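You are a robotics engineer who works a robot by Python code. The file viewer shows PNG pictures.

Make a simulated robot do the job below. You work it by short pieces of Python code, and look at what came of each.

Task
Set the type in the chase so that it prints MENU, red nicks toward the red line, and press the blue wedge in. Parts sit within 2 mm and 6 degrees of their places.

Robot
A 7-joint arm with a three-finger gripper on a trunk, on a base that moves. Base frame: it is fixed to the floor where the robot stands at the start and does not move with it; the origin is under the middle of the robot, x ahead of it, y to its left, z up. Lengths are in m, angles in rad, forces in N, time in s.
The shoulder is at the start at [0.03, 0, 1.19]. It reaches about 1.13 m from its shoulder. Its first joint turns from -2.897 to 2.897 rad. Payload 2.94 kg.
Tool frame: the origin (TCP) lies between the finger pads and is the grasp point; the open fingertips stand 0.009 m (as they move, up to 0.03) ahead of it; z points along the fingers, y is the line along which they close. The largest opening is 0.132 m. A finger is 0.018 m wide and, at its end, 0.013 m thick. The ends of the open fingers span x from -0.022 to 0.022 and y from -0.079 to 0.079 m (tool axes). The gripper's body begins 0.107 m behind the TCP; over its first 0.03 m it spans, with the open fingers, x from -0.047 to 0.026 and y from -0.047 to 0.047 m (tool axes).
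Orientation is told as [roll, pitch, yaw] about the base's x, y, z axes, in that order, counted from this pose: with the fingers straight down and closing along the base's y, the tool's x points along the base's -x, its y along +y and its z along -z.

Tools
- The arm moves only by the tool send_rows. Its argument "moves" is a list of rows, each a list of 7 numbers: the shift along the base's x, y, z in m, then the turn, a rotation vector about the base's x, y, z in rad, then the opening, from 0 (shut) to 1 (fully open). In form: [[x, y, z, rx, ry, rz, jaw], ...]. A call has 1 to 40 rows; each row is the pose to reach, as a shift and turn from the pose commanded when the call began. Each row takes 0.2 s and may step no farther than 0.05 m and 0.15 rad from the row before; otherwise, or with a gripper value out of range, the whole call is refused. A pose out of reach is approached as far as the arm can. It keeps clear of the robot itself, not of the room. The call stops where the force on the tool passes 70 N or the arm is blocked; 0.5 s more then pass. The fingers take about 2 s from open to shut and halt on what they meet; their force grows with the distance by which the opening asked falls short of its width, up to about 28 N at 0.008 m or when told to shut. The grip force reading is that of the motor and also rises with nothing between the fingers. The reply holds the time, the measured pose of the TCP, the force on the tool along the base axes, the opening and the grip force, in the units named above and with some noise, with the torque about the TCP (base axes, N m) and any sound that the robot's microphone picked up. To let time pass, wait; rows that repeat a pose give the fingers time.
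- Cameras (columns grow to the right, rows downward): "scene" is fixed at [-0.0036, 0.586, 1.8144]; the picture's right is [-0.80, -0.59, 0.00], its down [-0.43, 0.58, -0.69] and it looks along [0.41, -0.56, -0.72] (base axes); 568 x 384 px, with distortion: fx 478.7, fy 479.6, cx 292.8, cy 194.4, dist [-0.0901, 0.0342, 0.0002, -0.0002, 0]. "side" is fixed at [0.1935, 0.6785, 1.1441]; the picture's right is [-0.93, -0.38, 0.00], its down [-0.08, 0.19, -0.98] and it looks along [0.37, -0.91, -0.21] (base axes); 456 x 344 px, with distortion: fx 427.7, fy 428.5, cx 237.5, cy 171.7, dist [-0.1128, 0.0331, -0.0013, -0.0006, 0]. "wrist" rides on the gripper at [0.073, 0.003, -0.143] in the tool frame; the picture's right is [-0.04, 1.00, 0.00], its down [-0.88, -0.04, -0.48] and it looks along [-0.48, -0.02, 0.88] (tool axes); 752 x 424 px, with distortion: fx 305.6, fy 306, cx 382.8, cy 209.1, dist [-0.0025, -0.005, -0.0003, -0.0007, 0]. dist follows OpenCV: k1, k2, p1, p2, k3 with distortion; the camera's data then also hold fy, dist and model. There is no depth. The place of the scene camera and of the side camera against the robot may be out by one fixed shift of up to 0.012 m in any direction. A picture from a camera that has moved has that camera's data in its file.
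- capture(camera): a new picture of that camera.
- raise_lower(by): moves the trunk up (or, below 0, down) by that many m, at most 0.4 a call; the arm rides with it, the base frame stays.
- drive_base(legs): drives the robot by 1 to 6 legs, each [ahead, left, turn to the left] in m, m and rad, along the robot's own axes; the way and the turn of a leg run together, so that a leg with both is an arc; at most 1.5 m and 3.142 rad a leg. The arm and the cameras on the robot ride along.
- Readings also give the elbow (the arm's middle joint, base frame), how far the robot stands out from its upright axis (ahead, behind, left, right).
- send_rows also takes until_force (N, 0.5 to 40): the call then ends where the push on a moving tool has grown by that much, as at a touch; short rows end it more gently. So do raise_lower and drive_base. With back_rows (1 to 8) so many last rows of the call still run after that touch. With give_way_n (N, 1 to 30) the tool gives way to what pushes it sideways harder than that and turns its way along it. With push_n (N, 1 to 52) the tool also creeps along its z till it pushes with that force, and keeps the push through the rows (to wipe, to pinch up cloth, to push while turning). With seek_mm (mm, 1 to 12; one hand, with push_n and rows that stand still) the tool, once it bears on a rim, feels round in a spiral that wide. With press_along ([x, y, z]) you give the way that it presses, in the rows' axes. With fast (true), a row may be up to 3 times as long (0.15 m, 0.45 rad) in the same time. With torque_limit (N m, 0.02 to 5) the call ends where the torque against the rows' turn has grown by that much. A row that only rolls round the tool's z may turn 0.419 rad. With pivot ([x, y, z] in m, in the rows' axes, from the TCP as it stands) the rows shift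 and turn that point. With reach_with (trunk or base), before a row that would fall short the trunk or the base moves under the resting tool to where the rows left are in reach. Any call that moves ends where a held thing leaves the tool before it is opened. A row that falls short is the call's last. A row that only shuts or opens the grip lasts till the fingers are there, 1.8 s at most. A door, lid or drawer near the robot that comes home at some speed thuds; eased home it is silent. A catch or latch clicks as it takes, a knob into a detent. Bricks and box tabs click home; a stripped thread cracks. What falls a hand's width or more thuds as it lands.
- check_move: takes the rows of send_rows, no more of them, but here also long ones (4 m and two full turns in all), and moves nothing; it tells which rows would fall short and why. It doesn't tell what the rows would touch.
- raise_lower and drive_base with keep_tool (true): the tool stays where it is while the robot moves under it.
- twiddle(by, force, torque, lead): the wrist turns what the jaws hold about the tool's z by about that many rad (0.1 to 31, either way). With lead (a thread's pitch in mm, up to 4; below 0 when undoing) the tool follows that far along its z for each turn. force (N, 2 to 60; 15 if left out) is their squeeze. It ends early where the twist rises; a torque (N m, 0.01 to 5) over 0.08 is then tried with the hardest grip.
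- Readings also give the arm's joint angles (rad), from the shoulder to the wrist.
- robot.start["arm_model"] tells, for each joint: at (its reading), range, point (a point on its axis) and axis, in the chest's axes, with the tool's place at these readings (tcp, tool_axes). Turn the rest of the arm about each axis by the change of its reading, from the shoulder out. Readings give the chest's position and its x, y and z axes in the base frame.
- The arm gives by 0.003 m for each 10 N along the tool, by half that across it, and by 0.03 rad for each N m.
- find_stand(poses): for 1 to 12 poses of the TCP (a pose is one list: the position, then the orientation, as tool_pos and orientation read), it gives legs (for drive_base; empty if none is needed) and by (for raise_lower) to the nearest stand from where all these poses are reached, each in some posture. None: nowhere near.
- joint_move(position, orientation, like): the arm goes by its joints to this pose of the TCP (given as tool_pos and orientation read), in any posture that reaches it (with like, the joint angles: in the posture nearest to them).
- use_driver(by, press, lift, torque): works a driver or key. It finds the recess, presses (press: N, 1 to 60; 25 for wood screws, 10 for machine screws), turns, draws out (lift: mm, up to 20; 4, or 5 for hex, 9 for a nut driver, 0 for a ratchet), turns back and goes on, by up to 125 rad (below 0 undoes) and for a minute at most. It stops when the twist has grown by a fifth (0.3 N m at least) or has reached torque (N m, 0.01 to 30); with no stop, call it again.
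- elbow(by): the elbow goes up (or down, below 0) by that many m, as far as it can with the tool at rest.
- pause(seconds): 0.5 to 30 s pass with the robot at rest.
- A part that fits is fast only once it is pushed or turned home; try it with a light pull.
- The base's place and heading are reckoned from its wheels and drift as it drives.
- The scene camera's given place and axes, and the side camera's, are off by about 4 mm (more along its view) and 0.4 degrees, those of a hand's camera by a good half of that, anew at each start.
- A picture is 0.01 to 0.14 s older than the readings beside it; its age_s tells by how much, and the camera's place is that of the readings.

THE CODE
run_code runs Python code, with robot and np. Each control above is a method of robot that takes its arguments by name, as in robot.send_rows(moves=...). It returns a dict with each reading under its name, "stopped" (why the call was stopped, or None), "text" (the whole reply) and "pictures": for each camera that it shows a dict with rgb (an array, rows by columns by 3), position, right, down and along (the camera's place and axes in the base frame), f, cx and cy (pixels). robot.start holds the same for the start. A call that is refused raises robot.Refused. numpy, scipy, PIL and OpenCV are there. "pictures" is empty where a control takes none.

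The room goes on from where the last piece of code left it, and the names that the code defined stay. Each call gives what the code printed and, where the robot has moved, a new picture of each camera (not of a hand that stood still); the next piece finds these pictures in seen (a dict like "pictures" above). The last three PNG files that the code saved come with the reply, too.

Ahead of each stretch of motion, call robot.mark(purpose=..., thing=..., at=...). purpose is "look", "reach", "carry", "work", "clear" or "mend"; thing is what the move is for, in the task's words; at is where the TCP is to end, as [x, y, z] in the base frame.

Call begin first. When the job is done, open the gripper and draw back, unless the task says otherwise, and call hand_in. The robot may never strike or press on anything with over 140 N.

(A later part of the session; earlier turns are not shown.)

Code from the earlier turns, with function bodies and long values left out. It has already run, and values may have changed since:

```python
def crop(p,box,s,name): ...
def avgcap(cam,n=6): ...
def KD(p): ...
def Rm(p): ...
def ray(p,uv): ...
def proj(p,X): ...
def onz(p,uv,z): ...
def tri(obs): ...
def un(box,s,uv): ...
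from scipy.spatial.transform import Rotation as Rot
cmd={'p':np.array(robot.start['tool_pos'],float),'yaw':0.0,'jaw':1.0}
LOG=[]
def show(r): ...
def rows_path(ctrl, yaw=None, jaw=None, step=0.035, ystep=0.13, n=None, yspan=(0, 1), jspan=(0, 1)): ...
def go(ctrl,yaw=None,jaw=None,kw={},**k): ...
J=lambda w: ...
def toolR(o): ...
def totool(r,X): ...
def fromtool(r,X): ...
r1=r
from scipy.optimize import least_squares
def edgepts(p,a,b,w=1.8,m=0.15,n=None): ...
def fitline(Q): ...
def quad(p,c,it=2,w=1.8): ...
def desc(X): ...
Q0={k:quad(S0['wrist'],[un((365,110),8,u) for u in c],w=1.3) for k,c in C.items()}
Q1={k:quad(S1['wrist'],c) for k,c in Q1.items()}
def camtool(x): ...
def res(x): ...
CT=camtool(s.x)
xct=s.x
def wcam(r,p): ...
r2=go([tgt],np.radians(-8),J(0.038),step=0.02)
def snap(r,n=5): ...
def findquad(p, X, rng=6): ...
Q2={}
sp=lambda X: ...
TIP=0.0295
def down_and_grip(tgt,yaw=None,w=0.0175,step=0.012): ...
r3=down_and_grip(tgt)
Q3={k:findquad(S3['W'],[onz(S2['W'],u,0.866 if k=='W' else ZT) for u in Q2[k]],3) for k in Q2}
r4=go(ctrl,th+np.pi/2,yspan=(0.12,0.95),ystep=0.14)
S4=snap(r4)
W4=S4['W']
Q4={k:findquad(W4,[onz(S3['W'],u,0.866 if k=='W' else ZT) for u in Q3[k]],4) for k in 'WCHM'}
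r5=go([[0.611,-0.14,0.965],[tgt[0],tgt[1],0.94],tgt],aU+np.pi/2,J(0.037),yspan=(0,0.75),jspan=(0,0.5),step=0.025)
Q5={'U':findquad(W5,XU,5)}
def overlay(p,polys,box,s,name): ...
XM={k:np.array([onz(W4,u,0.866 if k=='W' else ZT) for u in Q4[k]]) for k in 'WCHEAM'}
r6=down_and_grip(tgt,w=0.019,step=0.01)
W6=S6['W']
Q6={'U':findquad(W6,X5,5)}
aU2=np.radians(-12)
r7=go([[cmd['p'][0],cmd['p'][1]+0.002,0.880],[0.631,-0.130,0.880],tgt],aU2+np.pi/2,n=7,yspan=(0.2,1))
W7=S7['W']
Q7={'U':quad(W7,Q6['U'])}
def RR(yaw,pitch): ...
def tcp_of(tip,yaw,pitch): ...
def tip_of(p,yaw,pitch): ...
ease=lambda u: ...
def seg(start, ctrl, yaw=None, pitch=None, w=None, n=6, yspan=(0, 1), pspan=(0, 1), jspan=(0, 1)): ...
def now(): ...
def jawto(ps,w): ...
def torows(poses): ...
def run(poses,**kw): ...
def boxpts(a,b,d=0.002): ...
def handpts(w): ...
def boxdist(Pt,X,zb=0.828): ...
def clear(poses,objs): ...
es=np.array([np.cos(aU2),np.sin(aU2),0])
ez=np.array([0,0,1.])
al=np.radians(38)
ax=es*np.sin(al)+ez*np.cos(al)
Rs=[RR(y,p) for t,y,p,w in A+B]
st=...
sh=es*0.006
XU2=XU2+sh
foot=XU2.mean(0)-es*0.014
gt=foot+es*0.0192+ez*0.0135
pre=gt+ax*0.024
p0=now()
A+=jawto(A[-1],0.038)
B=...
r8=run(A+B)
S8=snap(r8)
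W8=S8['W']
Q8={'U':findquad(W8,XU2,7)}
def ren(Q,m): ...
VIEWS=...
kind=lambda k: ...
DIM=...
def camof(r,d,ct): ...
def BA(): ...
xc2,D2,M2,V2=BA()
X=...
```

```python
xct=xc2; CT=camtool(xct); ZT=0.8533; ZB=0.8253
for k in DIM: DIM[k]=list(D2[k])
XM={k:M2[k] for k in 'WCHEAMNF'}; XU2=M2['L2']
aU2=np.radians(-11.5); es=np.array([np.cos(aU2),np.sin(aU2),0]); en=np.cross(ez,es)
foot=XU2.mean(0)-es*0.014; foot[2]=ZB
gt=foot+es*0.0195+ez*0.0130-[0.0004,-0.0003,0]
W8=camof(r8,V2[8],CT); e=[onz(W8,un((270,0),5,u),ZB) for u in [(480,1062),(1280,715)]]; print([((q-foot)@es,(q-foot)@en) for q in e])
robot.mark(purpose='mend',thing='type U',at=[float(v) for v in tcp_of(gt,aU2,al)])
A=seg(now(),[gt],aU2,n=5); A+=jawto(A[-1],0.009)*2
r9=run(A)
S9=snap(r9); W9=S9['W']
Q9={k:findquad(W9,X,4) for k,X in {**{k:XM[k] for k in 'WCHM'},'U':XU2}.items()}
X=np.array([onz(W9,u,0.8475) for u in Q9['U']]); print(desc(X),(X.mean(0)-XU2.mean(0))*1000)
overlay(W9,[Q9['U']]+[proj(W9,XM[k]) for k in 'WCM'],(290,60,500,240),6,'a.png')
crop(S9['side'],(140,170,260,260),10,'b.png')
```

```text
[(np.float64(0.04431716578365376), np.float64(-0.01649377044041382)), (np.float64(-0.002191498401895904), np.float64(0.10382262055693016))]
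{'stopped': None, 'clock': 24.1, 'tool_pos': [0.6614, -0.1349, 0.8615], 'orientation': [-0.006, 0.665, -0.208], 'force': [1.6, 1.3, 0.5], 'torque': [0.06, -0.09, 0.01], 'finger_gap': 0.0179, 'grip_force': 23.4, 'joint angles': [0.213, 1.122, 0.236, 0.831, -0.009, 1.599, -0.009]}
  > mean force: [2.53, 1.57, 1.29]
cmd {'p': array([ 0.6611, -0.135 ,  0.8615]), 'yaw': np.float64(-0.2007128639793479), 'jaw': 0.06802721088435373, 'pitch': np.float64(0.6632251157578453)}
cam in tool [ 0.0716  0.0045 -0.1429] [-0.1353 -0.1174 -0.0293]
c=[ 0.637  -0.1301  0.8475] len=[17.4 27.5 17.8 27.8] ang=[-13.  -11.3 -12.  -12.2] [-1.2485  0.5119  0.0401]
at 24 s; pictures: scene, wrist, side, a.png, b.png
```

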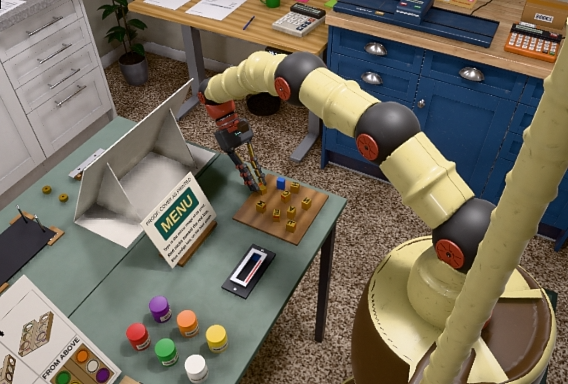

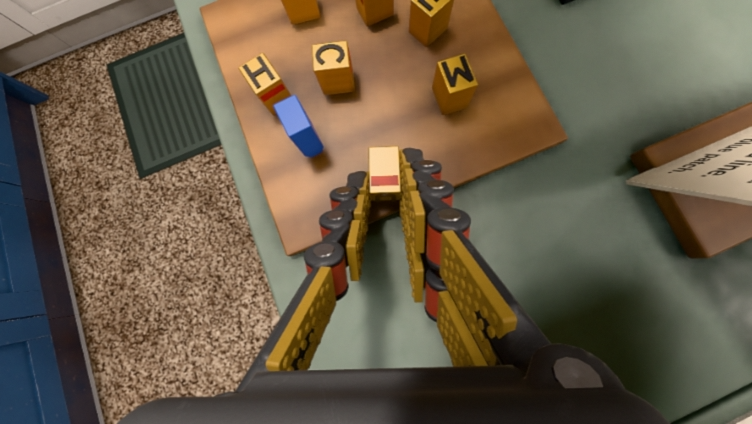

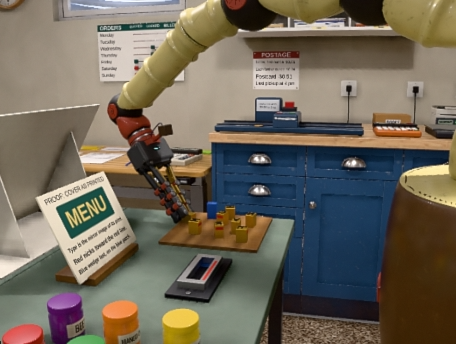

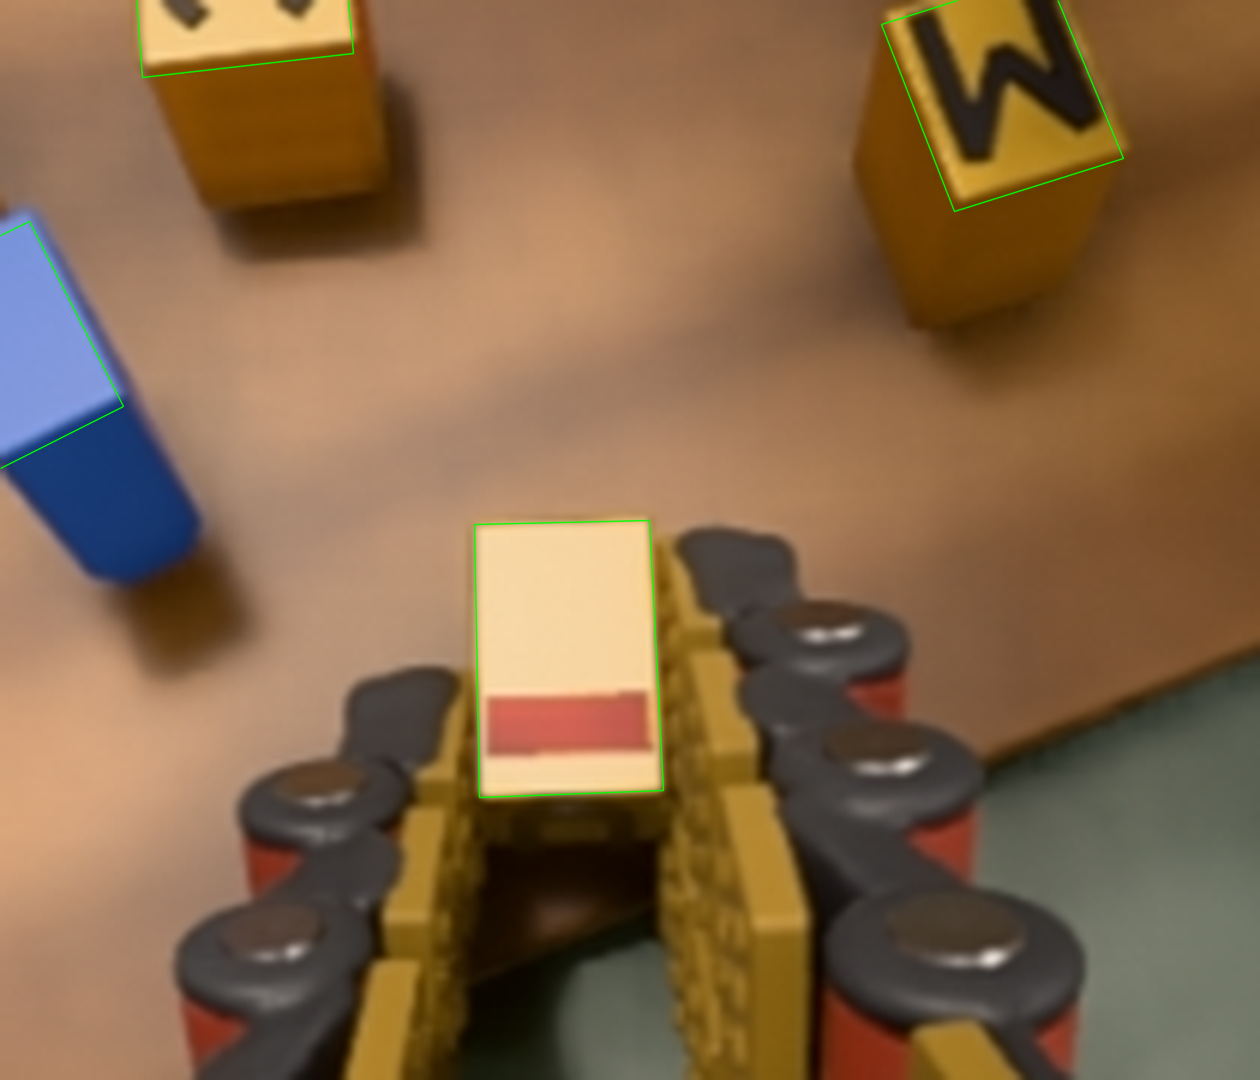

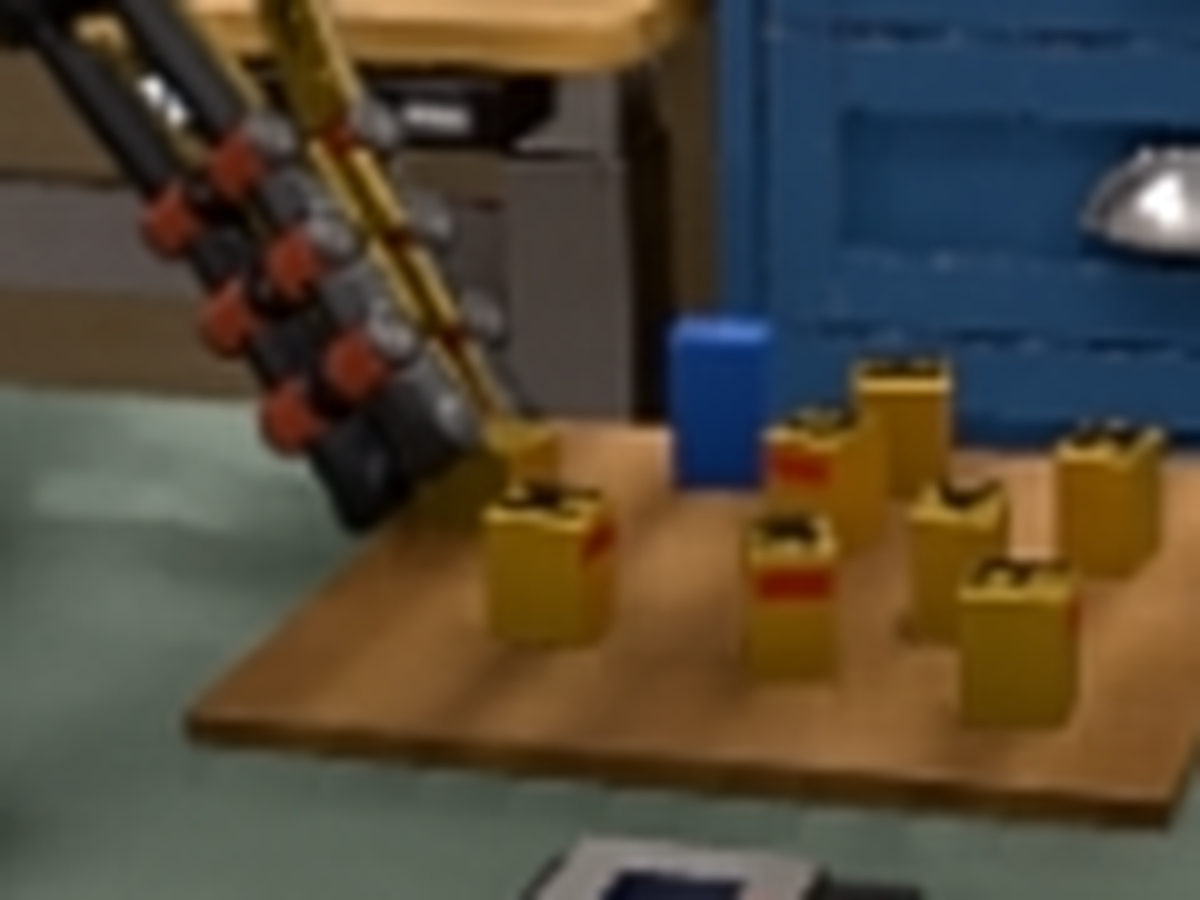

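```python
def locate(r,Q,M):
    ks=[k for k in Q if k in M]
    f=lambda d:np.r_[(proj(camof(r,d,CT),np.vstack([M[k] for k in ks]))-np.vstack([Q[k] for k in ks])).ravel()/.25,d[:3]/.0007,d[3:]/.003]
    s=least_squares(f,np.zeros(6),x_scale=1e-3,loss='soft_l1',f_scale=2); d=s.x
    rr={'tool_pos':np.array(r['tool_pos'])+d[:3],'orientation':(Rot.from_rotvec(d[3:])*Rot.from_euler('xyz',r['orientation'])).as_euler('xyz')}
    print('locate d',np.round(d*1000,1),'rms',round(float(np.sqrt(np.mean(s.fun**2))),2),'true-cmd',np.round((rr['tool_pos']-cmd['p'])*1000,1),np.round(np.degrees(rr['orientation']),2)); return rr
t9=locate(r9,Q9,XM); W9=wcam(t9,S9['wrist'])
X=np.array([onz(W9,u,0.8475) for u in Q9['U']]); print(desc(X))
ft=X.mean(0)-es*0.014; ft[2]=ZB+0.011; FT=totool(t9,ft); print('foot centre in tool',FT)
def standpose(xy,yaw,pitch,w,dz=0):
    R=toolR([0,pitch,yaw]); p=np.array([xy[0],xy[1],ZB+dz])-R@FT; return (tip_of(p,yaw,pitch),yaw,pitch,w)
for yw in (-11.5,-18,-25):
  for xx in (0.640,):
    for yy in (-0.130,-0.133,-0.136,-0.139):
        print(yw,xx,yy,clear([standpose((xx,yy),np.radians(yw),al-np.pi/2,0.026)],XM))
```

```text
locate d [ 0.8 -0.2 -0.5  0.5 -3.1  2.7] rms 1.41 true-cmd [ 1.1 -0.1 -0.6] [ -0.26  37.93 -11.71]
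c=[ 0.638  -0.1304  0.8475] len=[17.3 27.4 17.8 27.7] ang=[-12.9 -11.2 -11.8 -12.1]
foot centre in tool [ 0.0153 -0.0001  0.0432]
-11.5 0.64 -0.13 {'W': 6.2, 'C': 22.1, 'H': 33.7, 'E': 28.7, 'A': 45.0, 'M': 3.7, 'N': 50.1, 'F': 17.4, 'board': 0.1}
-11.5 0.64 -0.133 {'W': 3.3, 'C': 22.4, 'H': 31.6, 'E': 29.0, 'A': 44.7, 'M': 6.6, 'N': 48.3, 'F': 17.8, 'board': 0.1}
-11.5 0.64 -0.136 {'W': 0.8, 'C': 22.6, 'H': 29.6, 'E': 29.6, 'A': 44.4, 'M': 9.3, 'N': 46.6, 'F': 18.3, 'board': 0.1}
-11.5 0.64 -0.139 {'W': -1.8, 'C': 22.9, 'H': 27.8, 'E': 30.4, 'A': 43.7, 'M': 12.1, 'N': 45.1, 'F': 18.8, 'board': 0.1}
-18 0.64 -0.13 {'W': 8.7, 'C': 20.2, 'H': 37.1, 'E': 30.4, 'A': 45.6, 'M': 0.7, 'N': 57.2, 'F': 14.2, 'board': 0.1}
-18 0.64 -0.133 {'W': 5.8, 'C': 20.4, 'H': 34.8, 'E': 31.0, 'A': 44.7, 'M': 2.5, 'N': 56.6, 'F': 13.9, 'board': 0.1}
-18 0.64 -0.136 {'W': 2.9, 'C': 20.7, 'H': 32.5, 'E': 31.6, 'A': 44.1, 'M': 5.3, 'N': 56.3, 'F': 14.1, 'board': 0.1}
-18 0.64 -0.139 {'W': 0.4, 'C': 20.9, 'H': 30.3, 'E': 32.1, 'A': 43.6, 'M': 7.9, 'N': 56.1, 'F': 13.5, 'board': 0.1}
-25 0.64 -0.13 {'W': 10.7, 'C': 18.6, 'H': 41.0, 'E': 31.9, 'A': 48.3, 'M': 2.6, 'N': 62.5, 'F': 14.1, 'board': 0.1}
-25 0.64 -0.133 {'W': 7.9, 'C': 18.9, 'H': 38.5, 'E': 32.4, 'A': 46.9, 'M': 3.3, 'N': 61.2, 'F': 14.0, 'board': 0.1}
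-25 0.64 -0.136 {'W': 5.3, 'C': 19.1, 'H': 36.1, 'E': 33.0, 'A': 45.6, 'M': 3.5, 'N': 60.1, 'F': 13.9, 'board': 0.1}
-25 0.64 -0.139 {'W': 2.4, 'C': 19.4, 'H': 33.9, 'E': 33.8, 'A': 44.6, 'M': 4.6, 'N': 59.1, 'F': 12.7, 'board': 0.1}
at 24 s; pictures: none, as the robot has not moved
```

```python
sp_=standpose((0.641,-0.1315),aU2,al-np.pi/2,0.009,dz=0.012)
p0=now()
A=seg(p0,[p0[0]+ez*0.035,sp_[0]+ez*0.012,sp_[0]],aU2,al-np.pi/2,n=26,pspan=(0.15,1))
print(clear([(a[0],a[1],a[2],0.018) for a in A],XM),[round(a[0][2],4) for a in A]); print(robot.check_move(moves=torows(A))['text'])
robot.mark(purpose='mend',thing='type U',at=[float(v) for v in tcp_of(*sp_[:3])-ez*0.012])
r10=run(A)
S10=snap(r10); W10=S10['W']
overlay(W10,[Q9['U']]+[proj(W10,XM[k]) for k in 'WCMH'],(200,90,600,300),4,'a.png')
crop(S10['side'],(150,130,330,260),7,'b.png')
```

```text
{'W': 9.0, 'C': 32.4, 'H': 42.4, 'E': 38.9, 'A': 51.4, 'M': 12.9, 'N': 55.2, 'F': 26.7, 'board': -3.0} [np.float64(0.8389), np.float64(0.8397), np.float64(0.8407), np.float64(0.8418), np.float64(0.8431), np.float64(0.8445), np.float64(0.8461), np.float64(0.8477), np.float64(0.8494), np.float64(0.8512), np.float64(0.853), np.float64(0.8549), np.float64(0.8568), np.float64(0.8586), np.float64(0.8605), np.float64(0.8623), np.float64(0.8641), np.float64(0.8657), np.float64(0.8655), np.float64(0.864), np.float64(0.8626), np.float64(0.8613), np.float64(0.8602), np.float64(0.8592), np.float64(0.8584), np.float64(0.8578)]
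every row is in reach
{'stopped': None, 'clock': 29.7, 'tool_pos': [0.6168, -0.1256, 0.876], 'orientation': [-0.004, -0.908, -0.201], 'force': [0.3, 0.7, -0.8], 'torque': [0.01, 0.02, -0.01], 'finger_gap': 0.0179, 'grip_force': 23.7, 'joint angles': [0.225, 0.187, 1.025, 1.773, -0.024, -0.766, 0.005]}
cmd {'p': array([ 0.6169, -0.1265,  0.8759]), 'yaw': np.float64(-0.2007128639793479), 'jaw': np.float64(0.06802721088435373), 'pitch': np.float64(-0.9075712110370513)}
cam in tool [ 0.0726  0.0027 -0.1421] [ 0.0078 -0.1239 -0.0555]
at 30 s; pictures: scene, wrist, side, a.png, b.png
```

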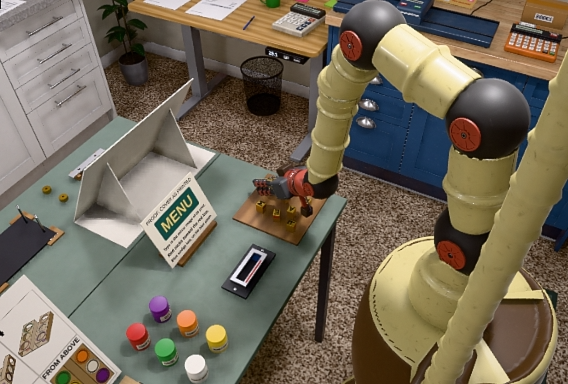

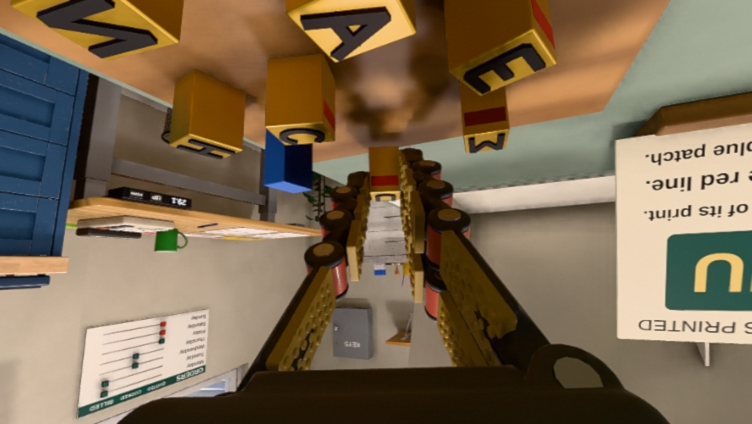

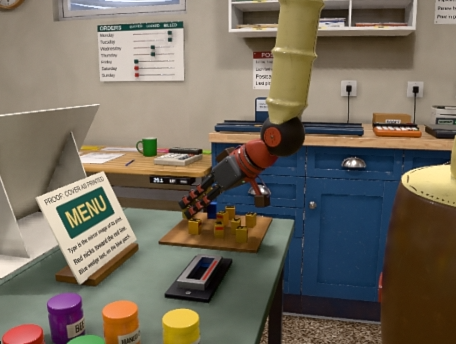

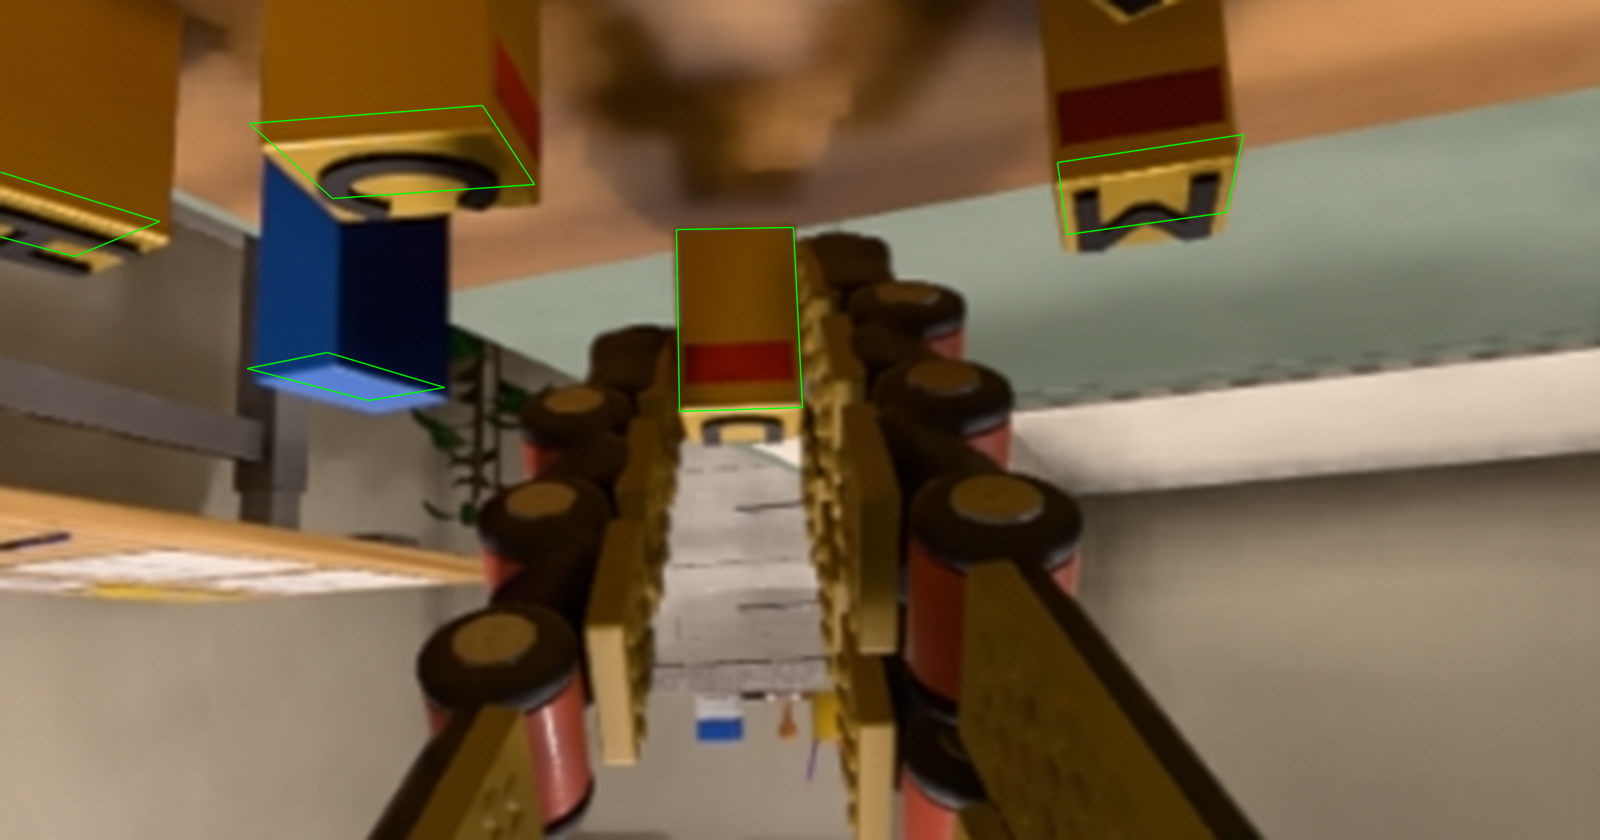

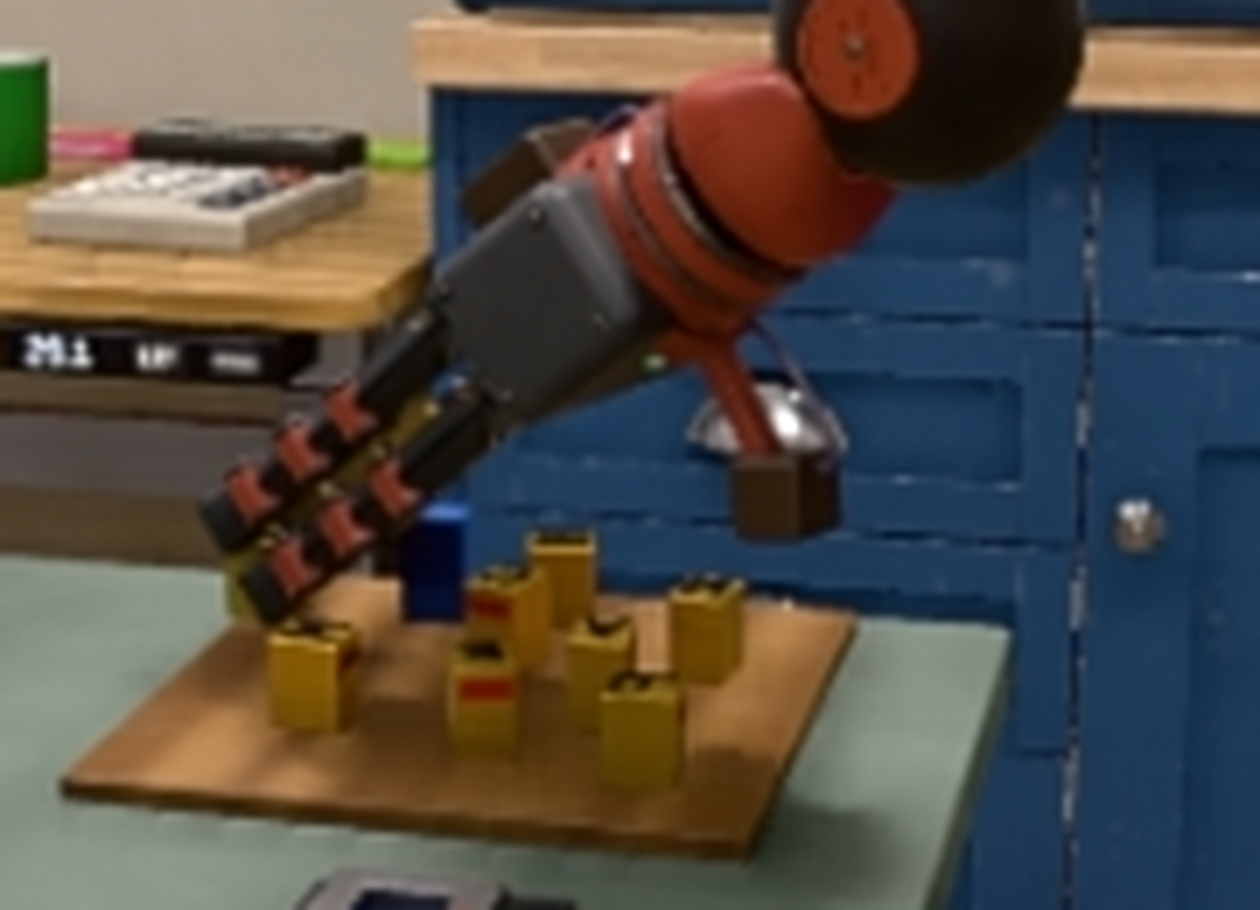

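```python
def order_like(p,X,uv):
    pr=proj(p,X); uv=np.array(uv,float); sh=uv.mean(0)-pr.mean(0)
    return np.array([uv[np.argmin(np.linalg.norm(uv-sh-q,axis=1))] for q in pr])
Q10={'C':[(263,146),(492,128),(540,202),(341,218)],'W':[(255,379),(335,364),(449,399),(372,412)],'M':[(1057,181),(1238,153),(1224,229),(1066,250)]}
Q10={k:order_like(W10,XM[k],[un((200,90),4,u) for u in v]) for k,v in Q10.items()}
VIEWS+=[(r9,ren(Q9,{'U':None})),(r10,Q10)]
xc2,D2,M2,V2=BA(); print(xc2); print({k:v*1000 for k,v in D2.items()}); print(np.round(V2*1000,1))
for k,X in M2.items(): print(k,desc(X))
```

```text
rms 1.1724852944614794
[ 0.0028 -0.     -0.0008  0.0033  0.0016  0.0053 -0.0008  0.0294  0.0002  0.0003]
{'T': array([ 21.4663,  17.5173, 854.1086]), 'L': array([ 27.617 ,  17.681 , 848.2736]), 'W': array([ 21.0986,  13.506 , 864.2761]), 'in': array([ 88.451 ,  23.32  , 838.2893]), 'out': array([107.9765,  44.3844, 838.6968])}
[[ 0.4  0.7 -0.1  0.5  0.2  0.5]
 [-0.1 -0.   0.1 -0.3  0.2  0.3]
 [-0.6 -0.2 -0.2 -0.2 -0.  -0.4]
 [-0.4 -1.  -0.3 -0.2  0.2 -0.2]
 [ 0.4  0.   0.2  0.3 -0.  -1.2]
 [ 0.1  0.9 -0.2 -0.2 -0.2 -0.9]
 [-0.4 -0.6  0.8  0.1  0.4 -2.2]
 [ 0.7 -0.  -0.4 -0.1  0.2 -1.6]
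 [-0.1 -0.6  0.4 -0.5  0.1 -0. ]
 [ 0.5 -0.6 -0.6  1.  -0.5  1.3]
 [-1.4 -0.2 -0.6 -0.2  0.   0.2]]
N c=[ 0.4998 -0.1586  0.8541] len=[21.5 17.5 21.5 17.5] ang=[-0.2 -0.2 -0.2 -0.2]
E c=[ 0.5391 -0.0752  0.8541] len=[21.5 17.5 21.5 17.5] ang=[30.8 30.8 30.8 30.8]
M0 c=[ 0.5928 -0.0762  0.8541] len=[17.5 21.5 17.5 21.5] ang=[-2.2 -2.2 -2.2 -2.2]
U0 c=[ 0.6305 -0.146   0.8541] len=[21.5 17.5 21.5 17.5] ang=[-7.4 -7.4 -7.4 -7.4]
W c=[ 0.6001 -0.1739  0.8643] len=[13.5 21.1 13.5 21.1] ang=[12.6 12.6 12.6 12.6]
A c=[ 0.514  -0.1081  0.8541] len=[21.5 17.5 21.5 17.5] ang=[11.9 11.9 11.9 11.9]
F c=[ 0.4852 -0.0678  0.8541] len=[17.5 21.5 17.5 21.5] ang=[12. 12. 12. 12.]
C c=[ 0.5619 -0.1459  0.8541] len=[21.5 17.5 21.5 17.5] ang=[-8.2 -8.2 -8.2 -8.2]
H c=[ 0.562  -0.1904  0.8541] len=[17.5 21.5 17.5 21.5] ang=[21.2 21.2 21.2 21.2]
out c=[0.4927 0.0971 0.8387] len=[108.   44.4 108.   44.4] ang=[9.1 9.1 9.1 9.1]
in c=[0.4927 0.0974 0.8383] len=[88.5 23.3 88.5 23.3] ang=[9. 9. 9. 9.]
M c=[ 0.593  -0.0748  0.8541] len=[17.5 21.5 17.5 21.5] ang=[3.7 3.7 3.7 3.7]
L1 c=[ 0.6139 -0.1454  0.8483] len=[17.7 27.6 17.7 27.6] ang=[-25.1 -25.1 -25.1 -25.1]
L2 c=[ 0.6383 -0.1309  0.8483] len=[17.7 27.6 17.7 27.6] ang=[-10.7 -10.7 -10.7 -10.7]
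at 30 s; pictures: none, as the robot has not moved
```

```python
xct=xc2; CT=camtool(xct); ZT=0.8541; ZB=0.8261
for k in DIM: DIM[k]=list(D2[k])
XM={k:XM[k]+(M2[k].mean(0)-XM[k].mean(0)) for k in XM}
p0=now(); A=seg(p0,[p0[0]+[0.0008,-0.0005,-0.0112]],n=6); A+=[A[-1]]*2
robot.mark(purpose='mend',thing='type U',at=[float(v) for v in tcp_of(*A[-1][:3])])
r11=run(A,until_force=5)
S11=snap(r11); W11=S11['W']
overlay(W11,[Q9['U']]+[proj(W11,XM[k]) for k in 'WCMH'],(260,110,520,250),6,'a.png')
crop(S11['side'],(150,170,280,260),9,'b.png')
```

```text
{'stopped': None, 'clock': 31.5, 'tool_pos': [0.6166, -0.1277, 0.8659], 'orientation': [-0.002, -0.906, -0.201], 'force': [0.3, 1.0, 1.5], 'torque': [0.07, 0.0, 0.0], 'finger_gap': 0.0179, 'grip_force': 23.5, 'joint angles': [0.229, 0.213, 1.033, 1.752, -0.028, -0.78, 0.007]}
  > mean force: [-0.03, -0.22, 0.28]
cmd {'p': array([ 0.6177, -0.127 ,  0.8647]), 'yaw': np.float64(-0.2007128639793479), 'jaw': np.float64(0.06802721088435373), 'pitch': np.float64(-0.9075712110370513)}
cam in tool [ 0.0719  0.0047 -0.1413] [-0.0735 -0.0489 -0.096 ]
at 32 s; pictures: scene, wrist, side, a.png, b.png
```

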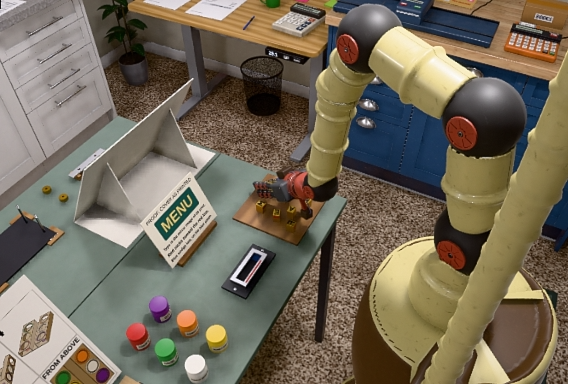

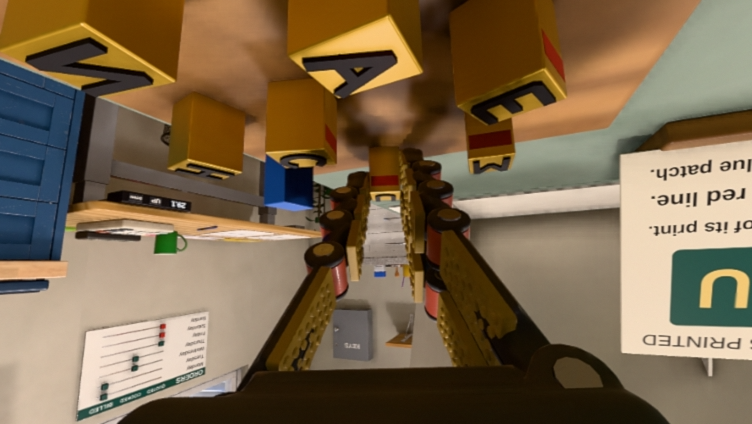

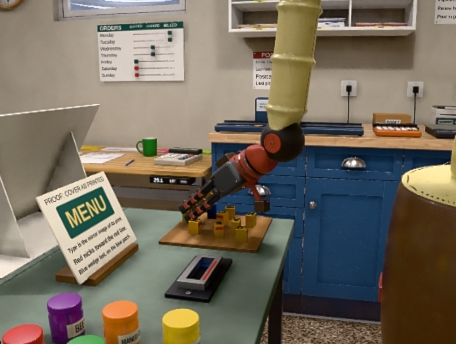

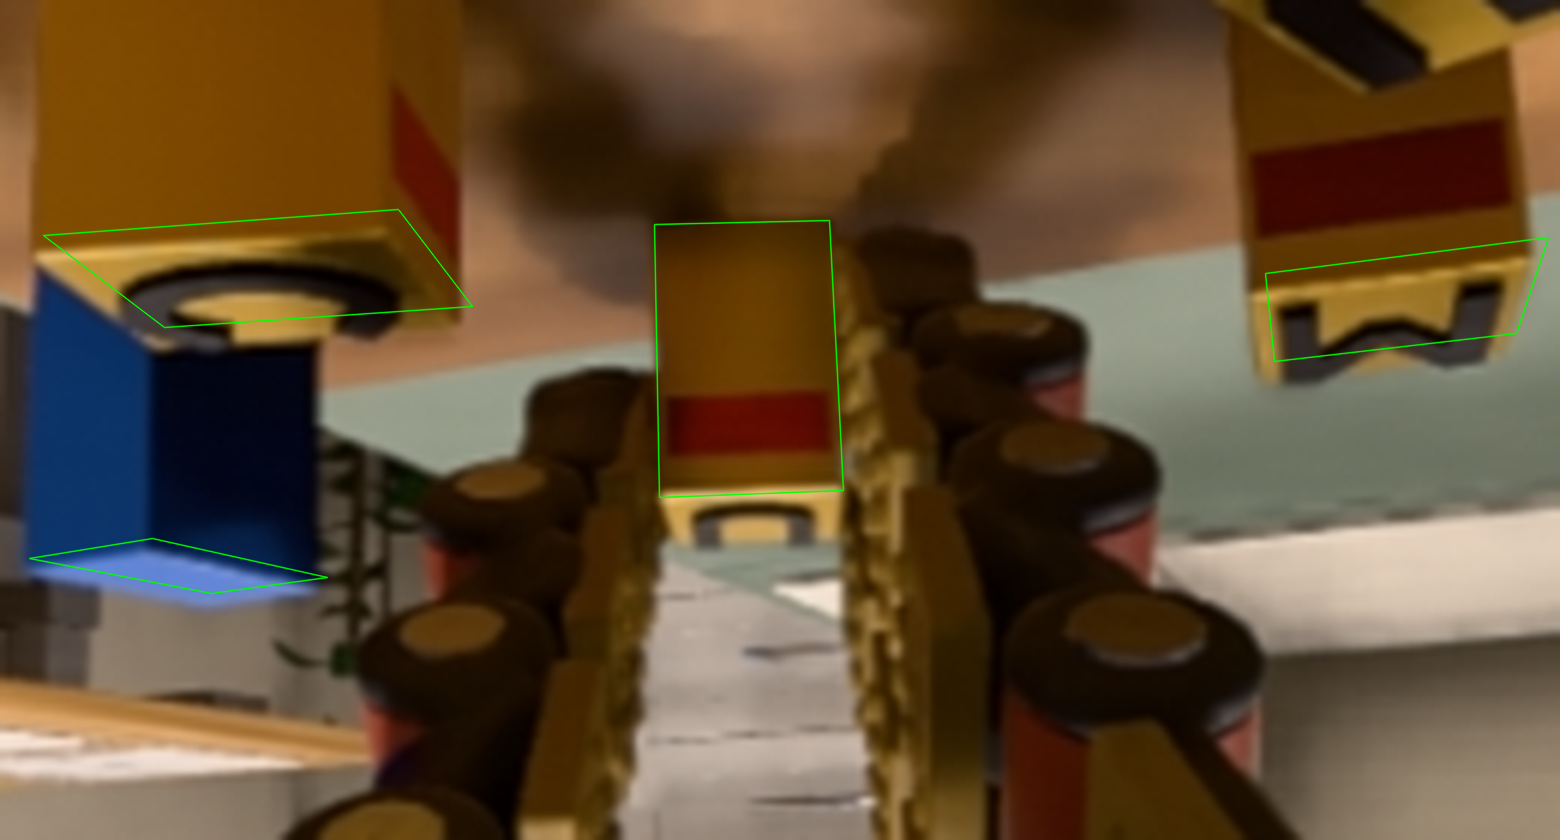

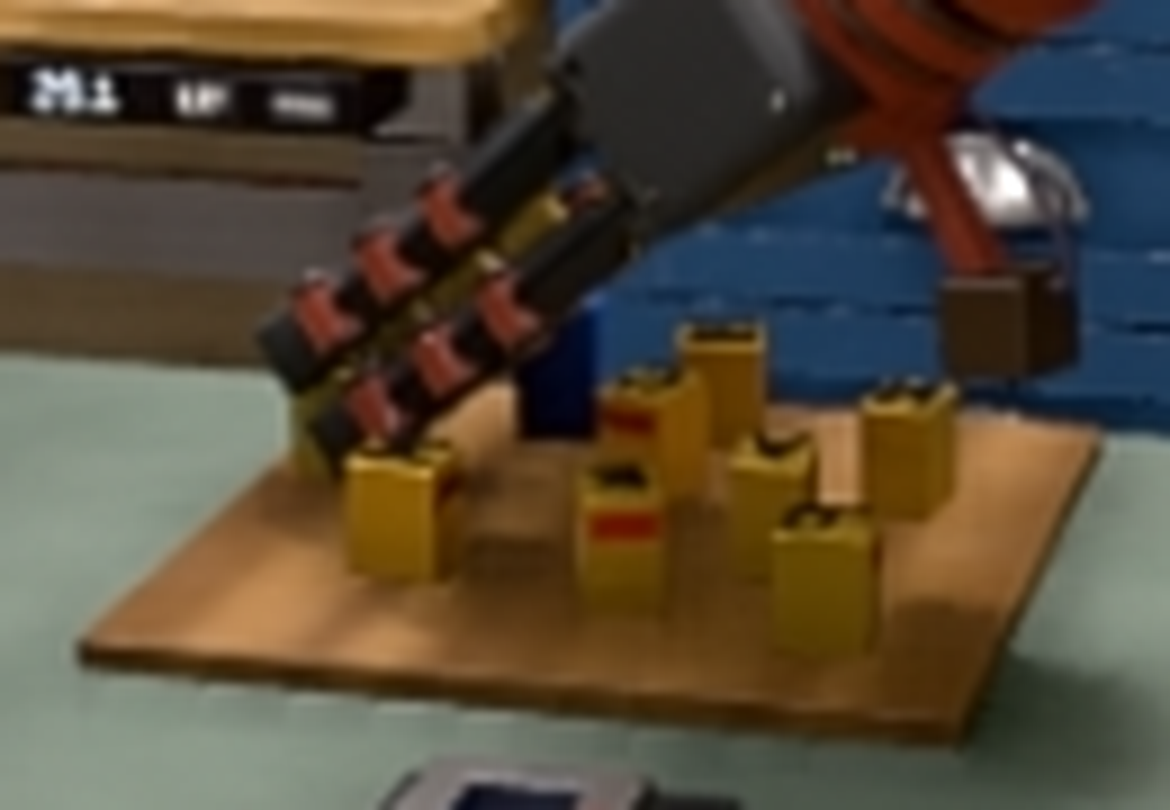

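```python
def rect(c,a,L,Wd,z):
    u=np.array([np.cos(a),np.sin(a),0]);v=np.cross(ez,u); c=np.array([c[0],c[1],z])
    return np.array([c+u*L/2*i+v*Wd/2*j for i,j in ((-1,-1),(-1,1),(1,1),(1,-1))])
cU=fromtool({'tool_pos':cmd['p'],'orientation':[0,cmd['pitch'],cmd['yaw']]},FT)-[0.001,0,0]
XU3=rect(cU,aU2,.0215,.0175,ZT); print(cU)
A=jawto(now(),0.0255)
hov=np.array([cU[0]+0.001,cU[1],ZT+0.014])
B=seg(A[-1],[A[-1][0]+[-0.002,0,0.04],hov+ez*0.025,hov],aU2+np.pi/2,0,0.034,n=24,pspan=(0.12,0.8),yspan=(0.36,1),jspan=(0.45,0.8))
print(clear(A+B,{**XM,'U':XU3}), np.linalg.norm(np.diff(np.array(torows(A+B))[:,3:6],axis=0),axis=1).max())
B=seg(A[-1],[A[-1][0]+[-0.002,0,0.04],hov+ez*0.025,hov],aU2+np.pi/2,0,0.034,n=29,pspan=(0.12,0.75),yspan=(0.36,1),jspan=(0.45,0.8))
print(clear(A+B,{**XM,'U':XU3}), np.linalg.norm(np.diff(np.array(torows(A+B))[:,3:6],axis=0),axis=1).max())
print([clear([b],{'U':XU3})['U'] for b in B]); print(robot.check_move(moves=torows(A+B))['text'])
```

```text
[ 0.6408 -0.132   0.8261]
{'W': 5.0, 'C': 23.4, 'H': 33.5, 'E': 29.8, 'A': 43.5, 'M': 5.8, 'N': 47.8, 'F': 16.6, 'U': 3.3, 'board': 0.9} 0.14749159218780125
{'W': 5.0, 'C': 23.4, 'H': 33.5, 'E': 29.8, 'A': 43.5, 'M': 5.8, 'N': 47.8, 'F': 16.6, 'U': 3.3, 'board': 0.9} 0.12123106481731201
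[3.3, 3.3, 3.3, 3.3, 3.4, 3.4, 3.4, 3.4, 3.4, 3.9, 4.6, 6.6, 9.5, 12.7, 16.0, 19.2, 22.3, 25.0, 27.6, 26.6, 24.7, 22.9, 21.0, 19.4, 18.0, 16.8, 15.7, 15.0, 14.4]
would fall short: row 19, 20, 21, 22, 23, 24, 25, 26, 27, 28, 29, 30 (row 19: joint 3, 5 at its end (1 is at the shoulder); short by 0.004 m and 0.122 rad; another posture of the arm reaches the last pose; with reach_with the robot looks for a place from which the rows are in reach)
at 32 s; pictures: scene, wrist, side
```

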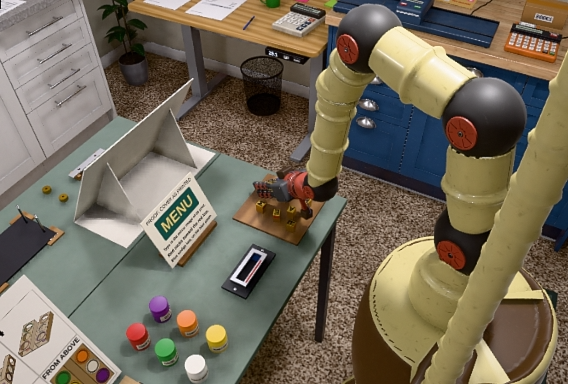

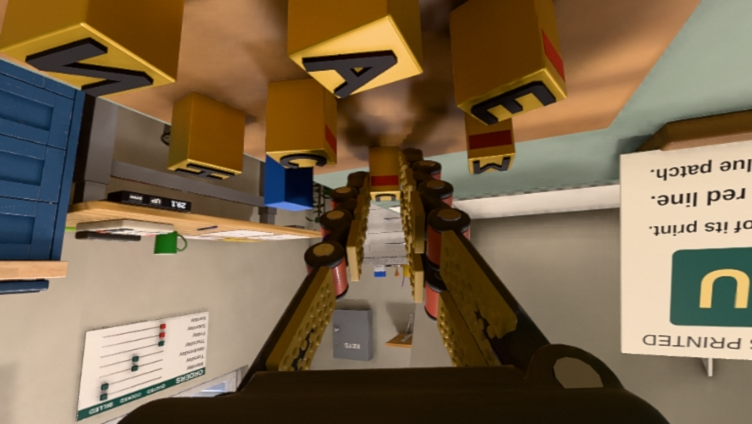

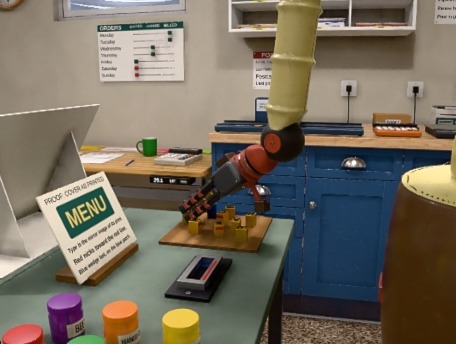

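```python
B=seg(A[-1],[A[-1][0]+[-0.002,0,0.04],hov+ez*0.02,hov],aU2+np.pi/2,0,0.034,n=29,pspan=(0.1,0.56),yspan=(0.47,1),jspan=(0.5,0.8))
print(clear(A+B,{**XM,'U':XU3}), np.linalg.norm(np.diff(np.array(torows(A+B))[:,3:6],axis=0),axis=1).max())
t=robot.check_move(moves=torows(A+B))['text']; print(t)
if t.startswith('every') and min(v for k,v in clear(A+B,{**XM,'U':XU3}).items() if k!='board')>2.5:
    robot.mark(purpose='mend',thing='type U',at=[float(hov[0]),float(hov[1]),ZT-0.0125+TIP])
    r12=run(A+B)
    S12=snap(r12); W12=S12['W']
    Q12={k:findquad(W12,X,5) for k,X in {**{k:XM[k] for k in 'WCHNA'},'U':XU3}.items()}
    t12=locate(r12,Q12,XM); W12=wcam(t12,S12['wrist'])
    XU3=np.array([onz(W12,u,ZT) for u in Q12['U']]); print(desc(XU3),'\n tool',desc(totool(t12,XU3)))
    overlay(W12,[Q12['U']]+[proj(W12,XM[k]) for k in 'WCHNA'],(290,0,660,240),4,'a.png')
```

```text
{'W': 5.0, 'C': 23.4, 'H': 33.5, 'E': 29.8, 'A': 43.5, 'M': 5.8, 'N': 47.8, 'F': 16.6, 'U': 3.3, 'board': 0.9} 0.14037422825481158
every row is in reach
{'stopped': None, 'clock': 38.4, 'tool_pos': [0.6416, -0.1318, 0.8979], 'orientation': [-0.006, 0.004, 1.368], 'force': [-1.3, 0.1, 0.3], 'torque': [-0.02, 0.03, -0.02], 'finger_gap': 0.0324, 'grip_force': 0.0, 'joint angles': [0.218, 0.457, 0.562, 1.443, 0.002, 0.656, -1.587]}
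cmd {'p': array([ 0.6418, -0.132 ,  0.8976]), 'yaw': np.float64(1.3700834628155487), 'jaw': np.float64(0.25699168556311414), 'pitch': np.float64(0.0)}
cam in tool [ 0.0731  0.0021 -0.1424] [ 0.112   0.0165 -0.0226]
locate d [-0.4  0.   0.   1.4 -0.7 -1.2] rms 0.91 true-cmd [-0.6  0.2  0.3] [-0.37  0.14 78.31]
c=[ 0.6387 -0.1312  0.8541] len=[16.8 22.1 18.1 22.2] ang=[-11.6 -10.9 -11.3 -14.2] 
 tool c=[-0.0001  0.0028  0.0438] len=[16.8 22.1 18.1 22.2] ang=[-0.1 -0.8 -0.4  2.5]
at 38 s; pictures: scene, wrist, side, a.png
```

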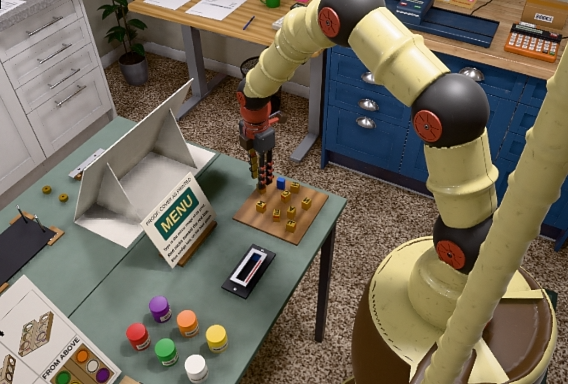

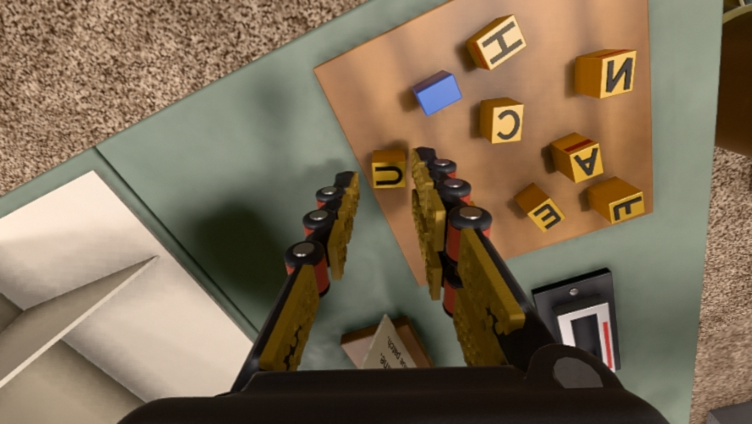

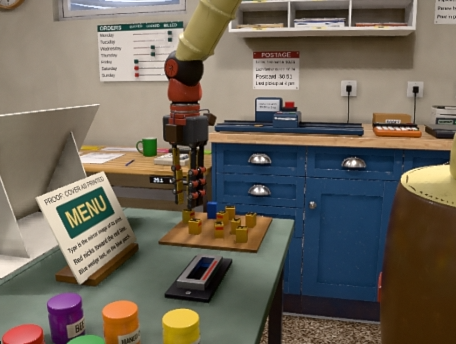

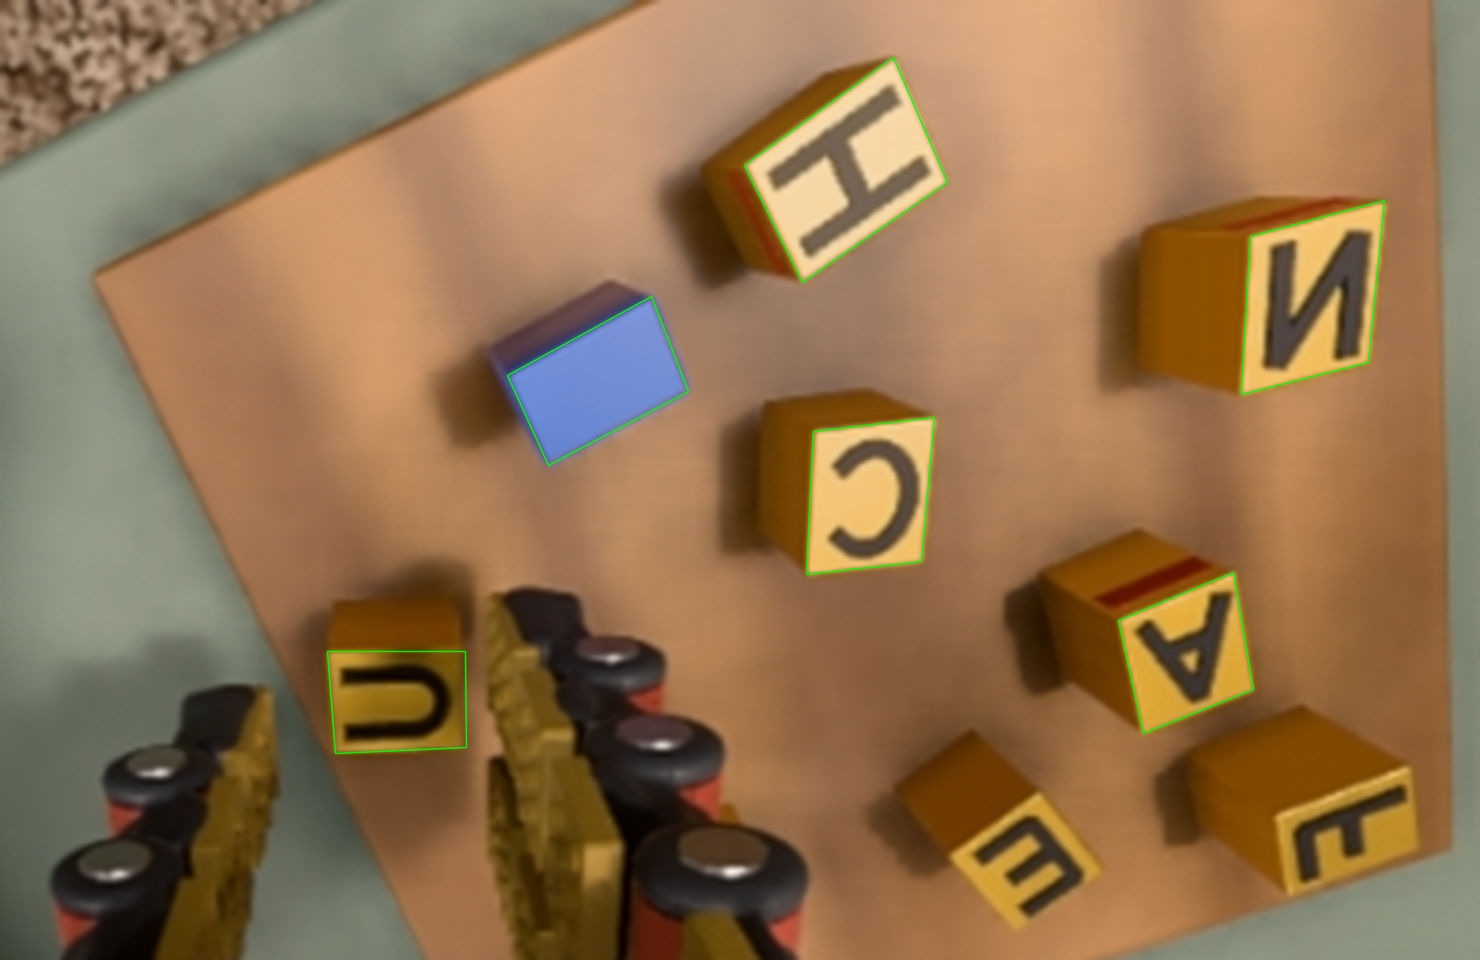

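```python
W4=camof(r4,V2[4],CT); W0=camof(robot.start,V2[0],CT)
pl4=[un((495,25),7,u) for u in [(303,98),(1408,395),(1080,916),(76,683)]]
pl0=[un((535,80),9,u) for u in [(130,305),(1268,76),(1160,568),(110,762)]]
for a,b in zip(pl0,pl4): print(tri([(W0,a),(W4,b)]))
for z in (0.8245,0.8265): print(z,desc([onz(W4,u,z) for u in pl4]),desc([onz(W0,u,z) for u in pl0]))
print(desc(M2['out']))
W4['rgb']=S4['wrist']['rgb']
overlay(W4,[proj(W4,M2['out']-ez*h) for h in (0,0.012)],(520,45,600,130),14,'a.png')
overlay(W12,[proj(W12,M2['out']-ez*h) for h in (0,0.012)],(525,260,635,380),10,'b.png')
```

```text
(array([0.4704, 0.0177, 0.8264]), [array([ 0.1, -0. ]), array([-0.1, -0. ])])
(array([0.4468, 0.1655, 0.8256]), [array([0.1, 0. ]), array([-0.1, -0. ])])
(array([0.5149, 0.1774, 0.8246]), [array([0.1, 0. ]), array([-0.1, -0.1])])
(array([0.5382, 0.0299, 0.8242]), [array([ 0.1, -0. ]), array([-0.2, -0. ])])
0.8245 c=[0.4924 0.0982 0.8245] len=[149.9  69.2 149.7  69. ] ang=[9.  9.3 8.9 9.4] c=[0.4927 0.098  0.8245] len=[149.8  68.7 149.6  68.2] ang=[9.2 9.1 8.9 9.2]
0.8265 c=[0.4926 0.0968 0.8265] len=[148.9  68.7 148.7  68.6] ang=[9.  9.3 8.9 9.4] c=[0.4922 0.0965 0.8265] len=[149.   68.4 148.9  67.8] ang=[9.2 9.1 8.9 9.2]
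c=[0.4927 0.0971 0.8387] len=[108.   44.4 108.   44.4] ang=[9.1 9.1 9.1 9.1]
at 38 s; pictures: a.png, b.png
```

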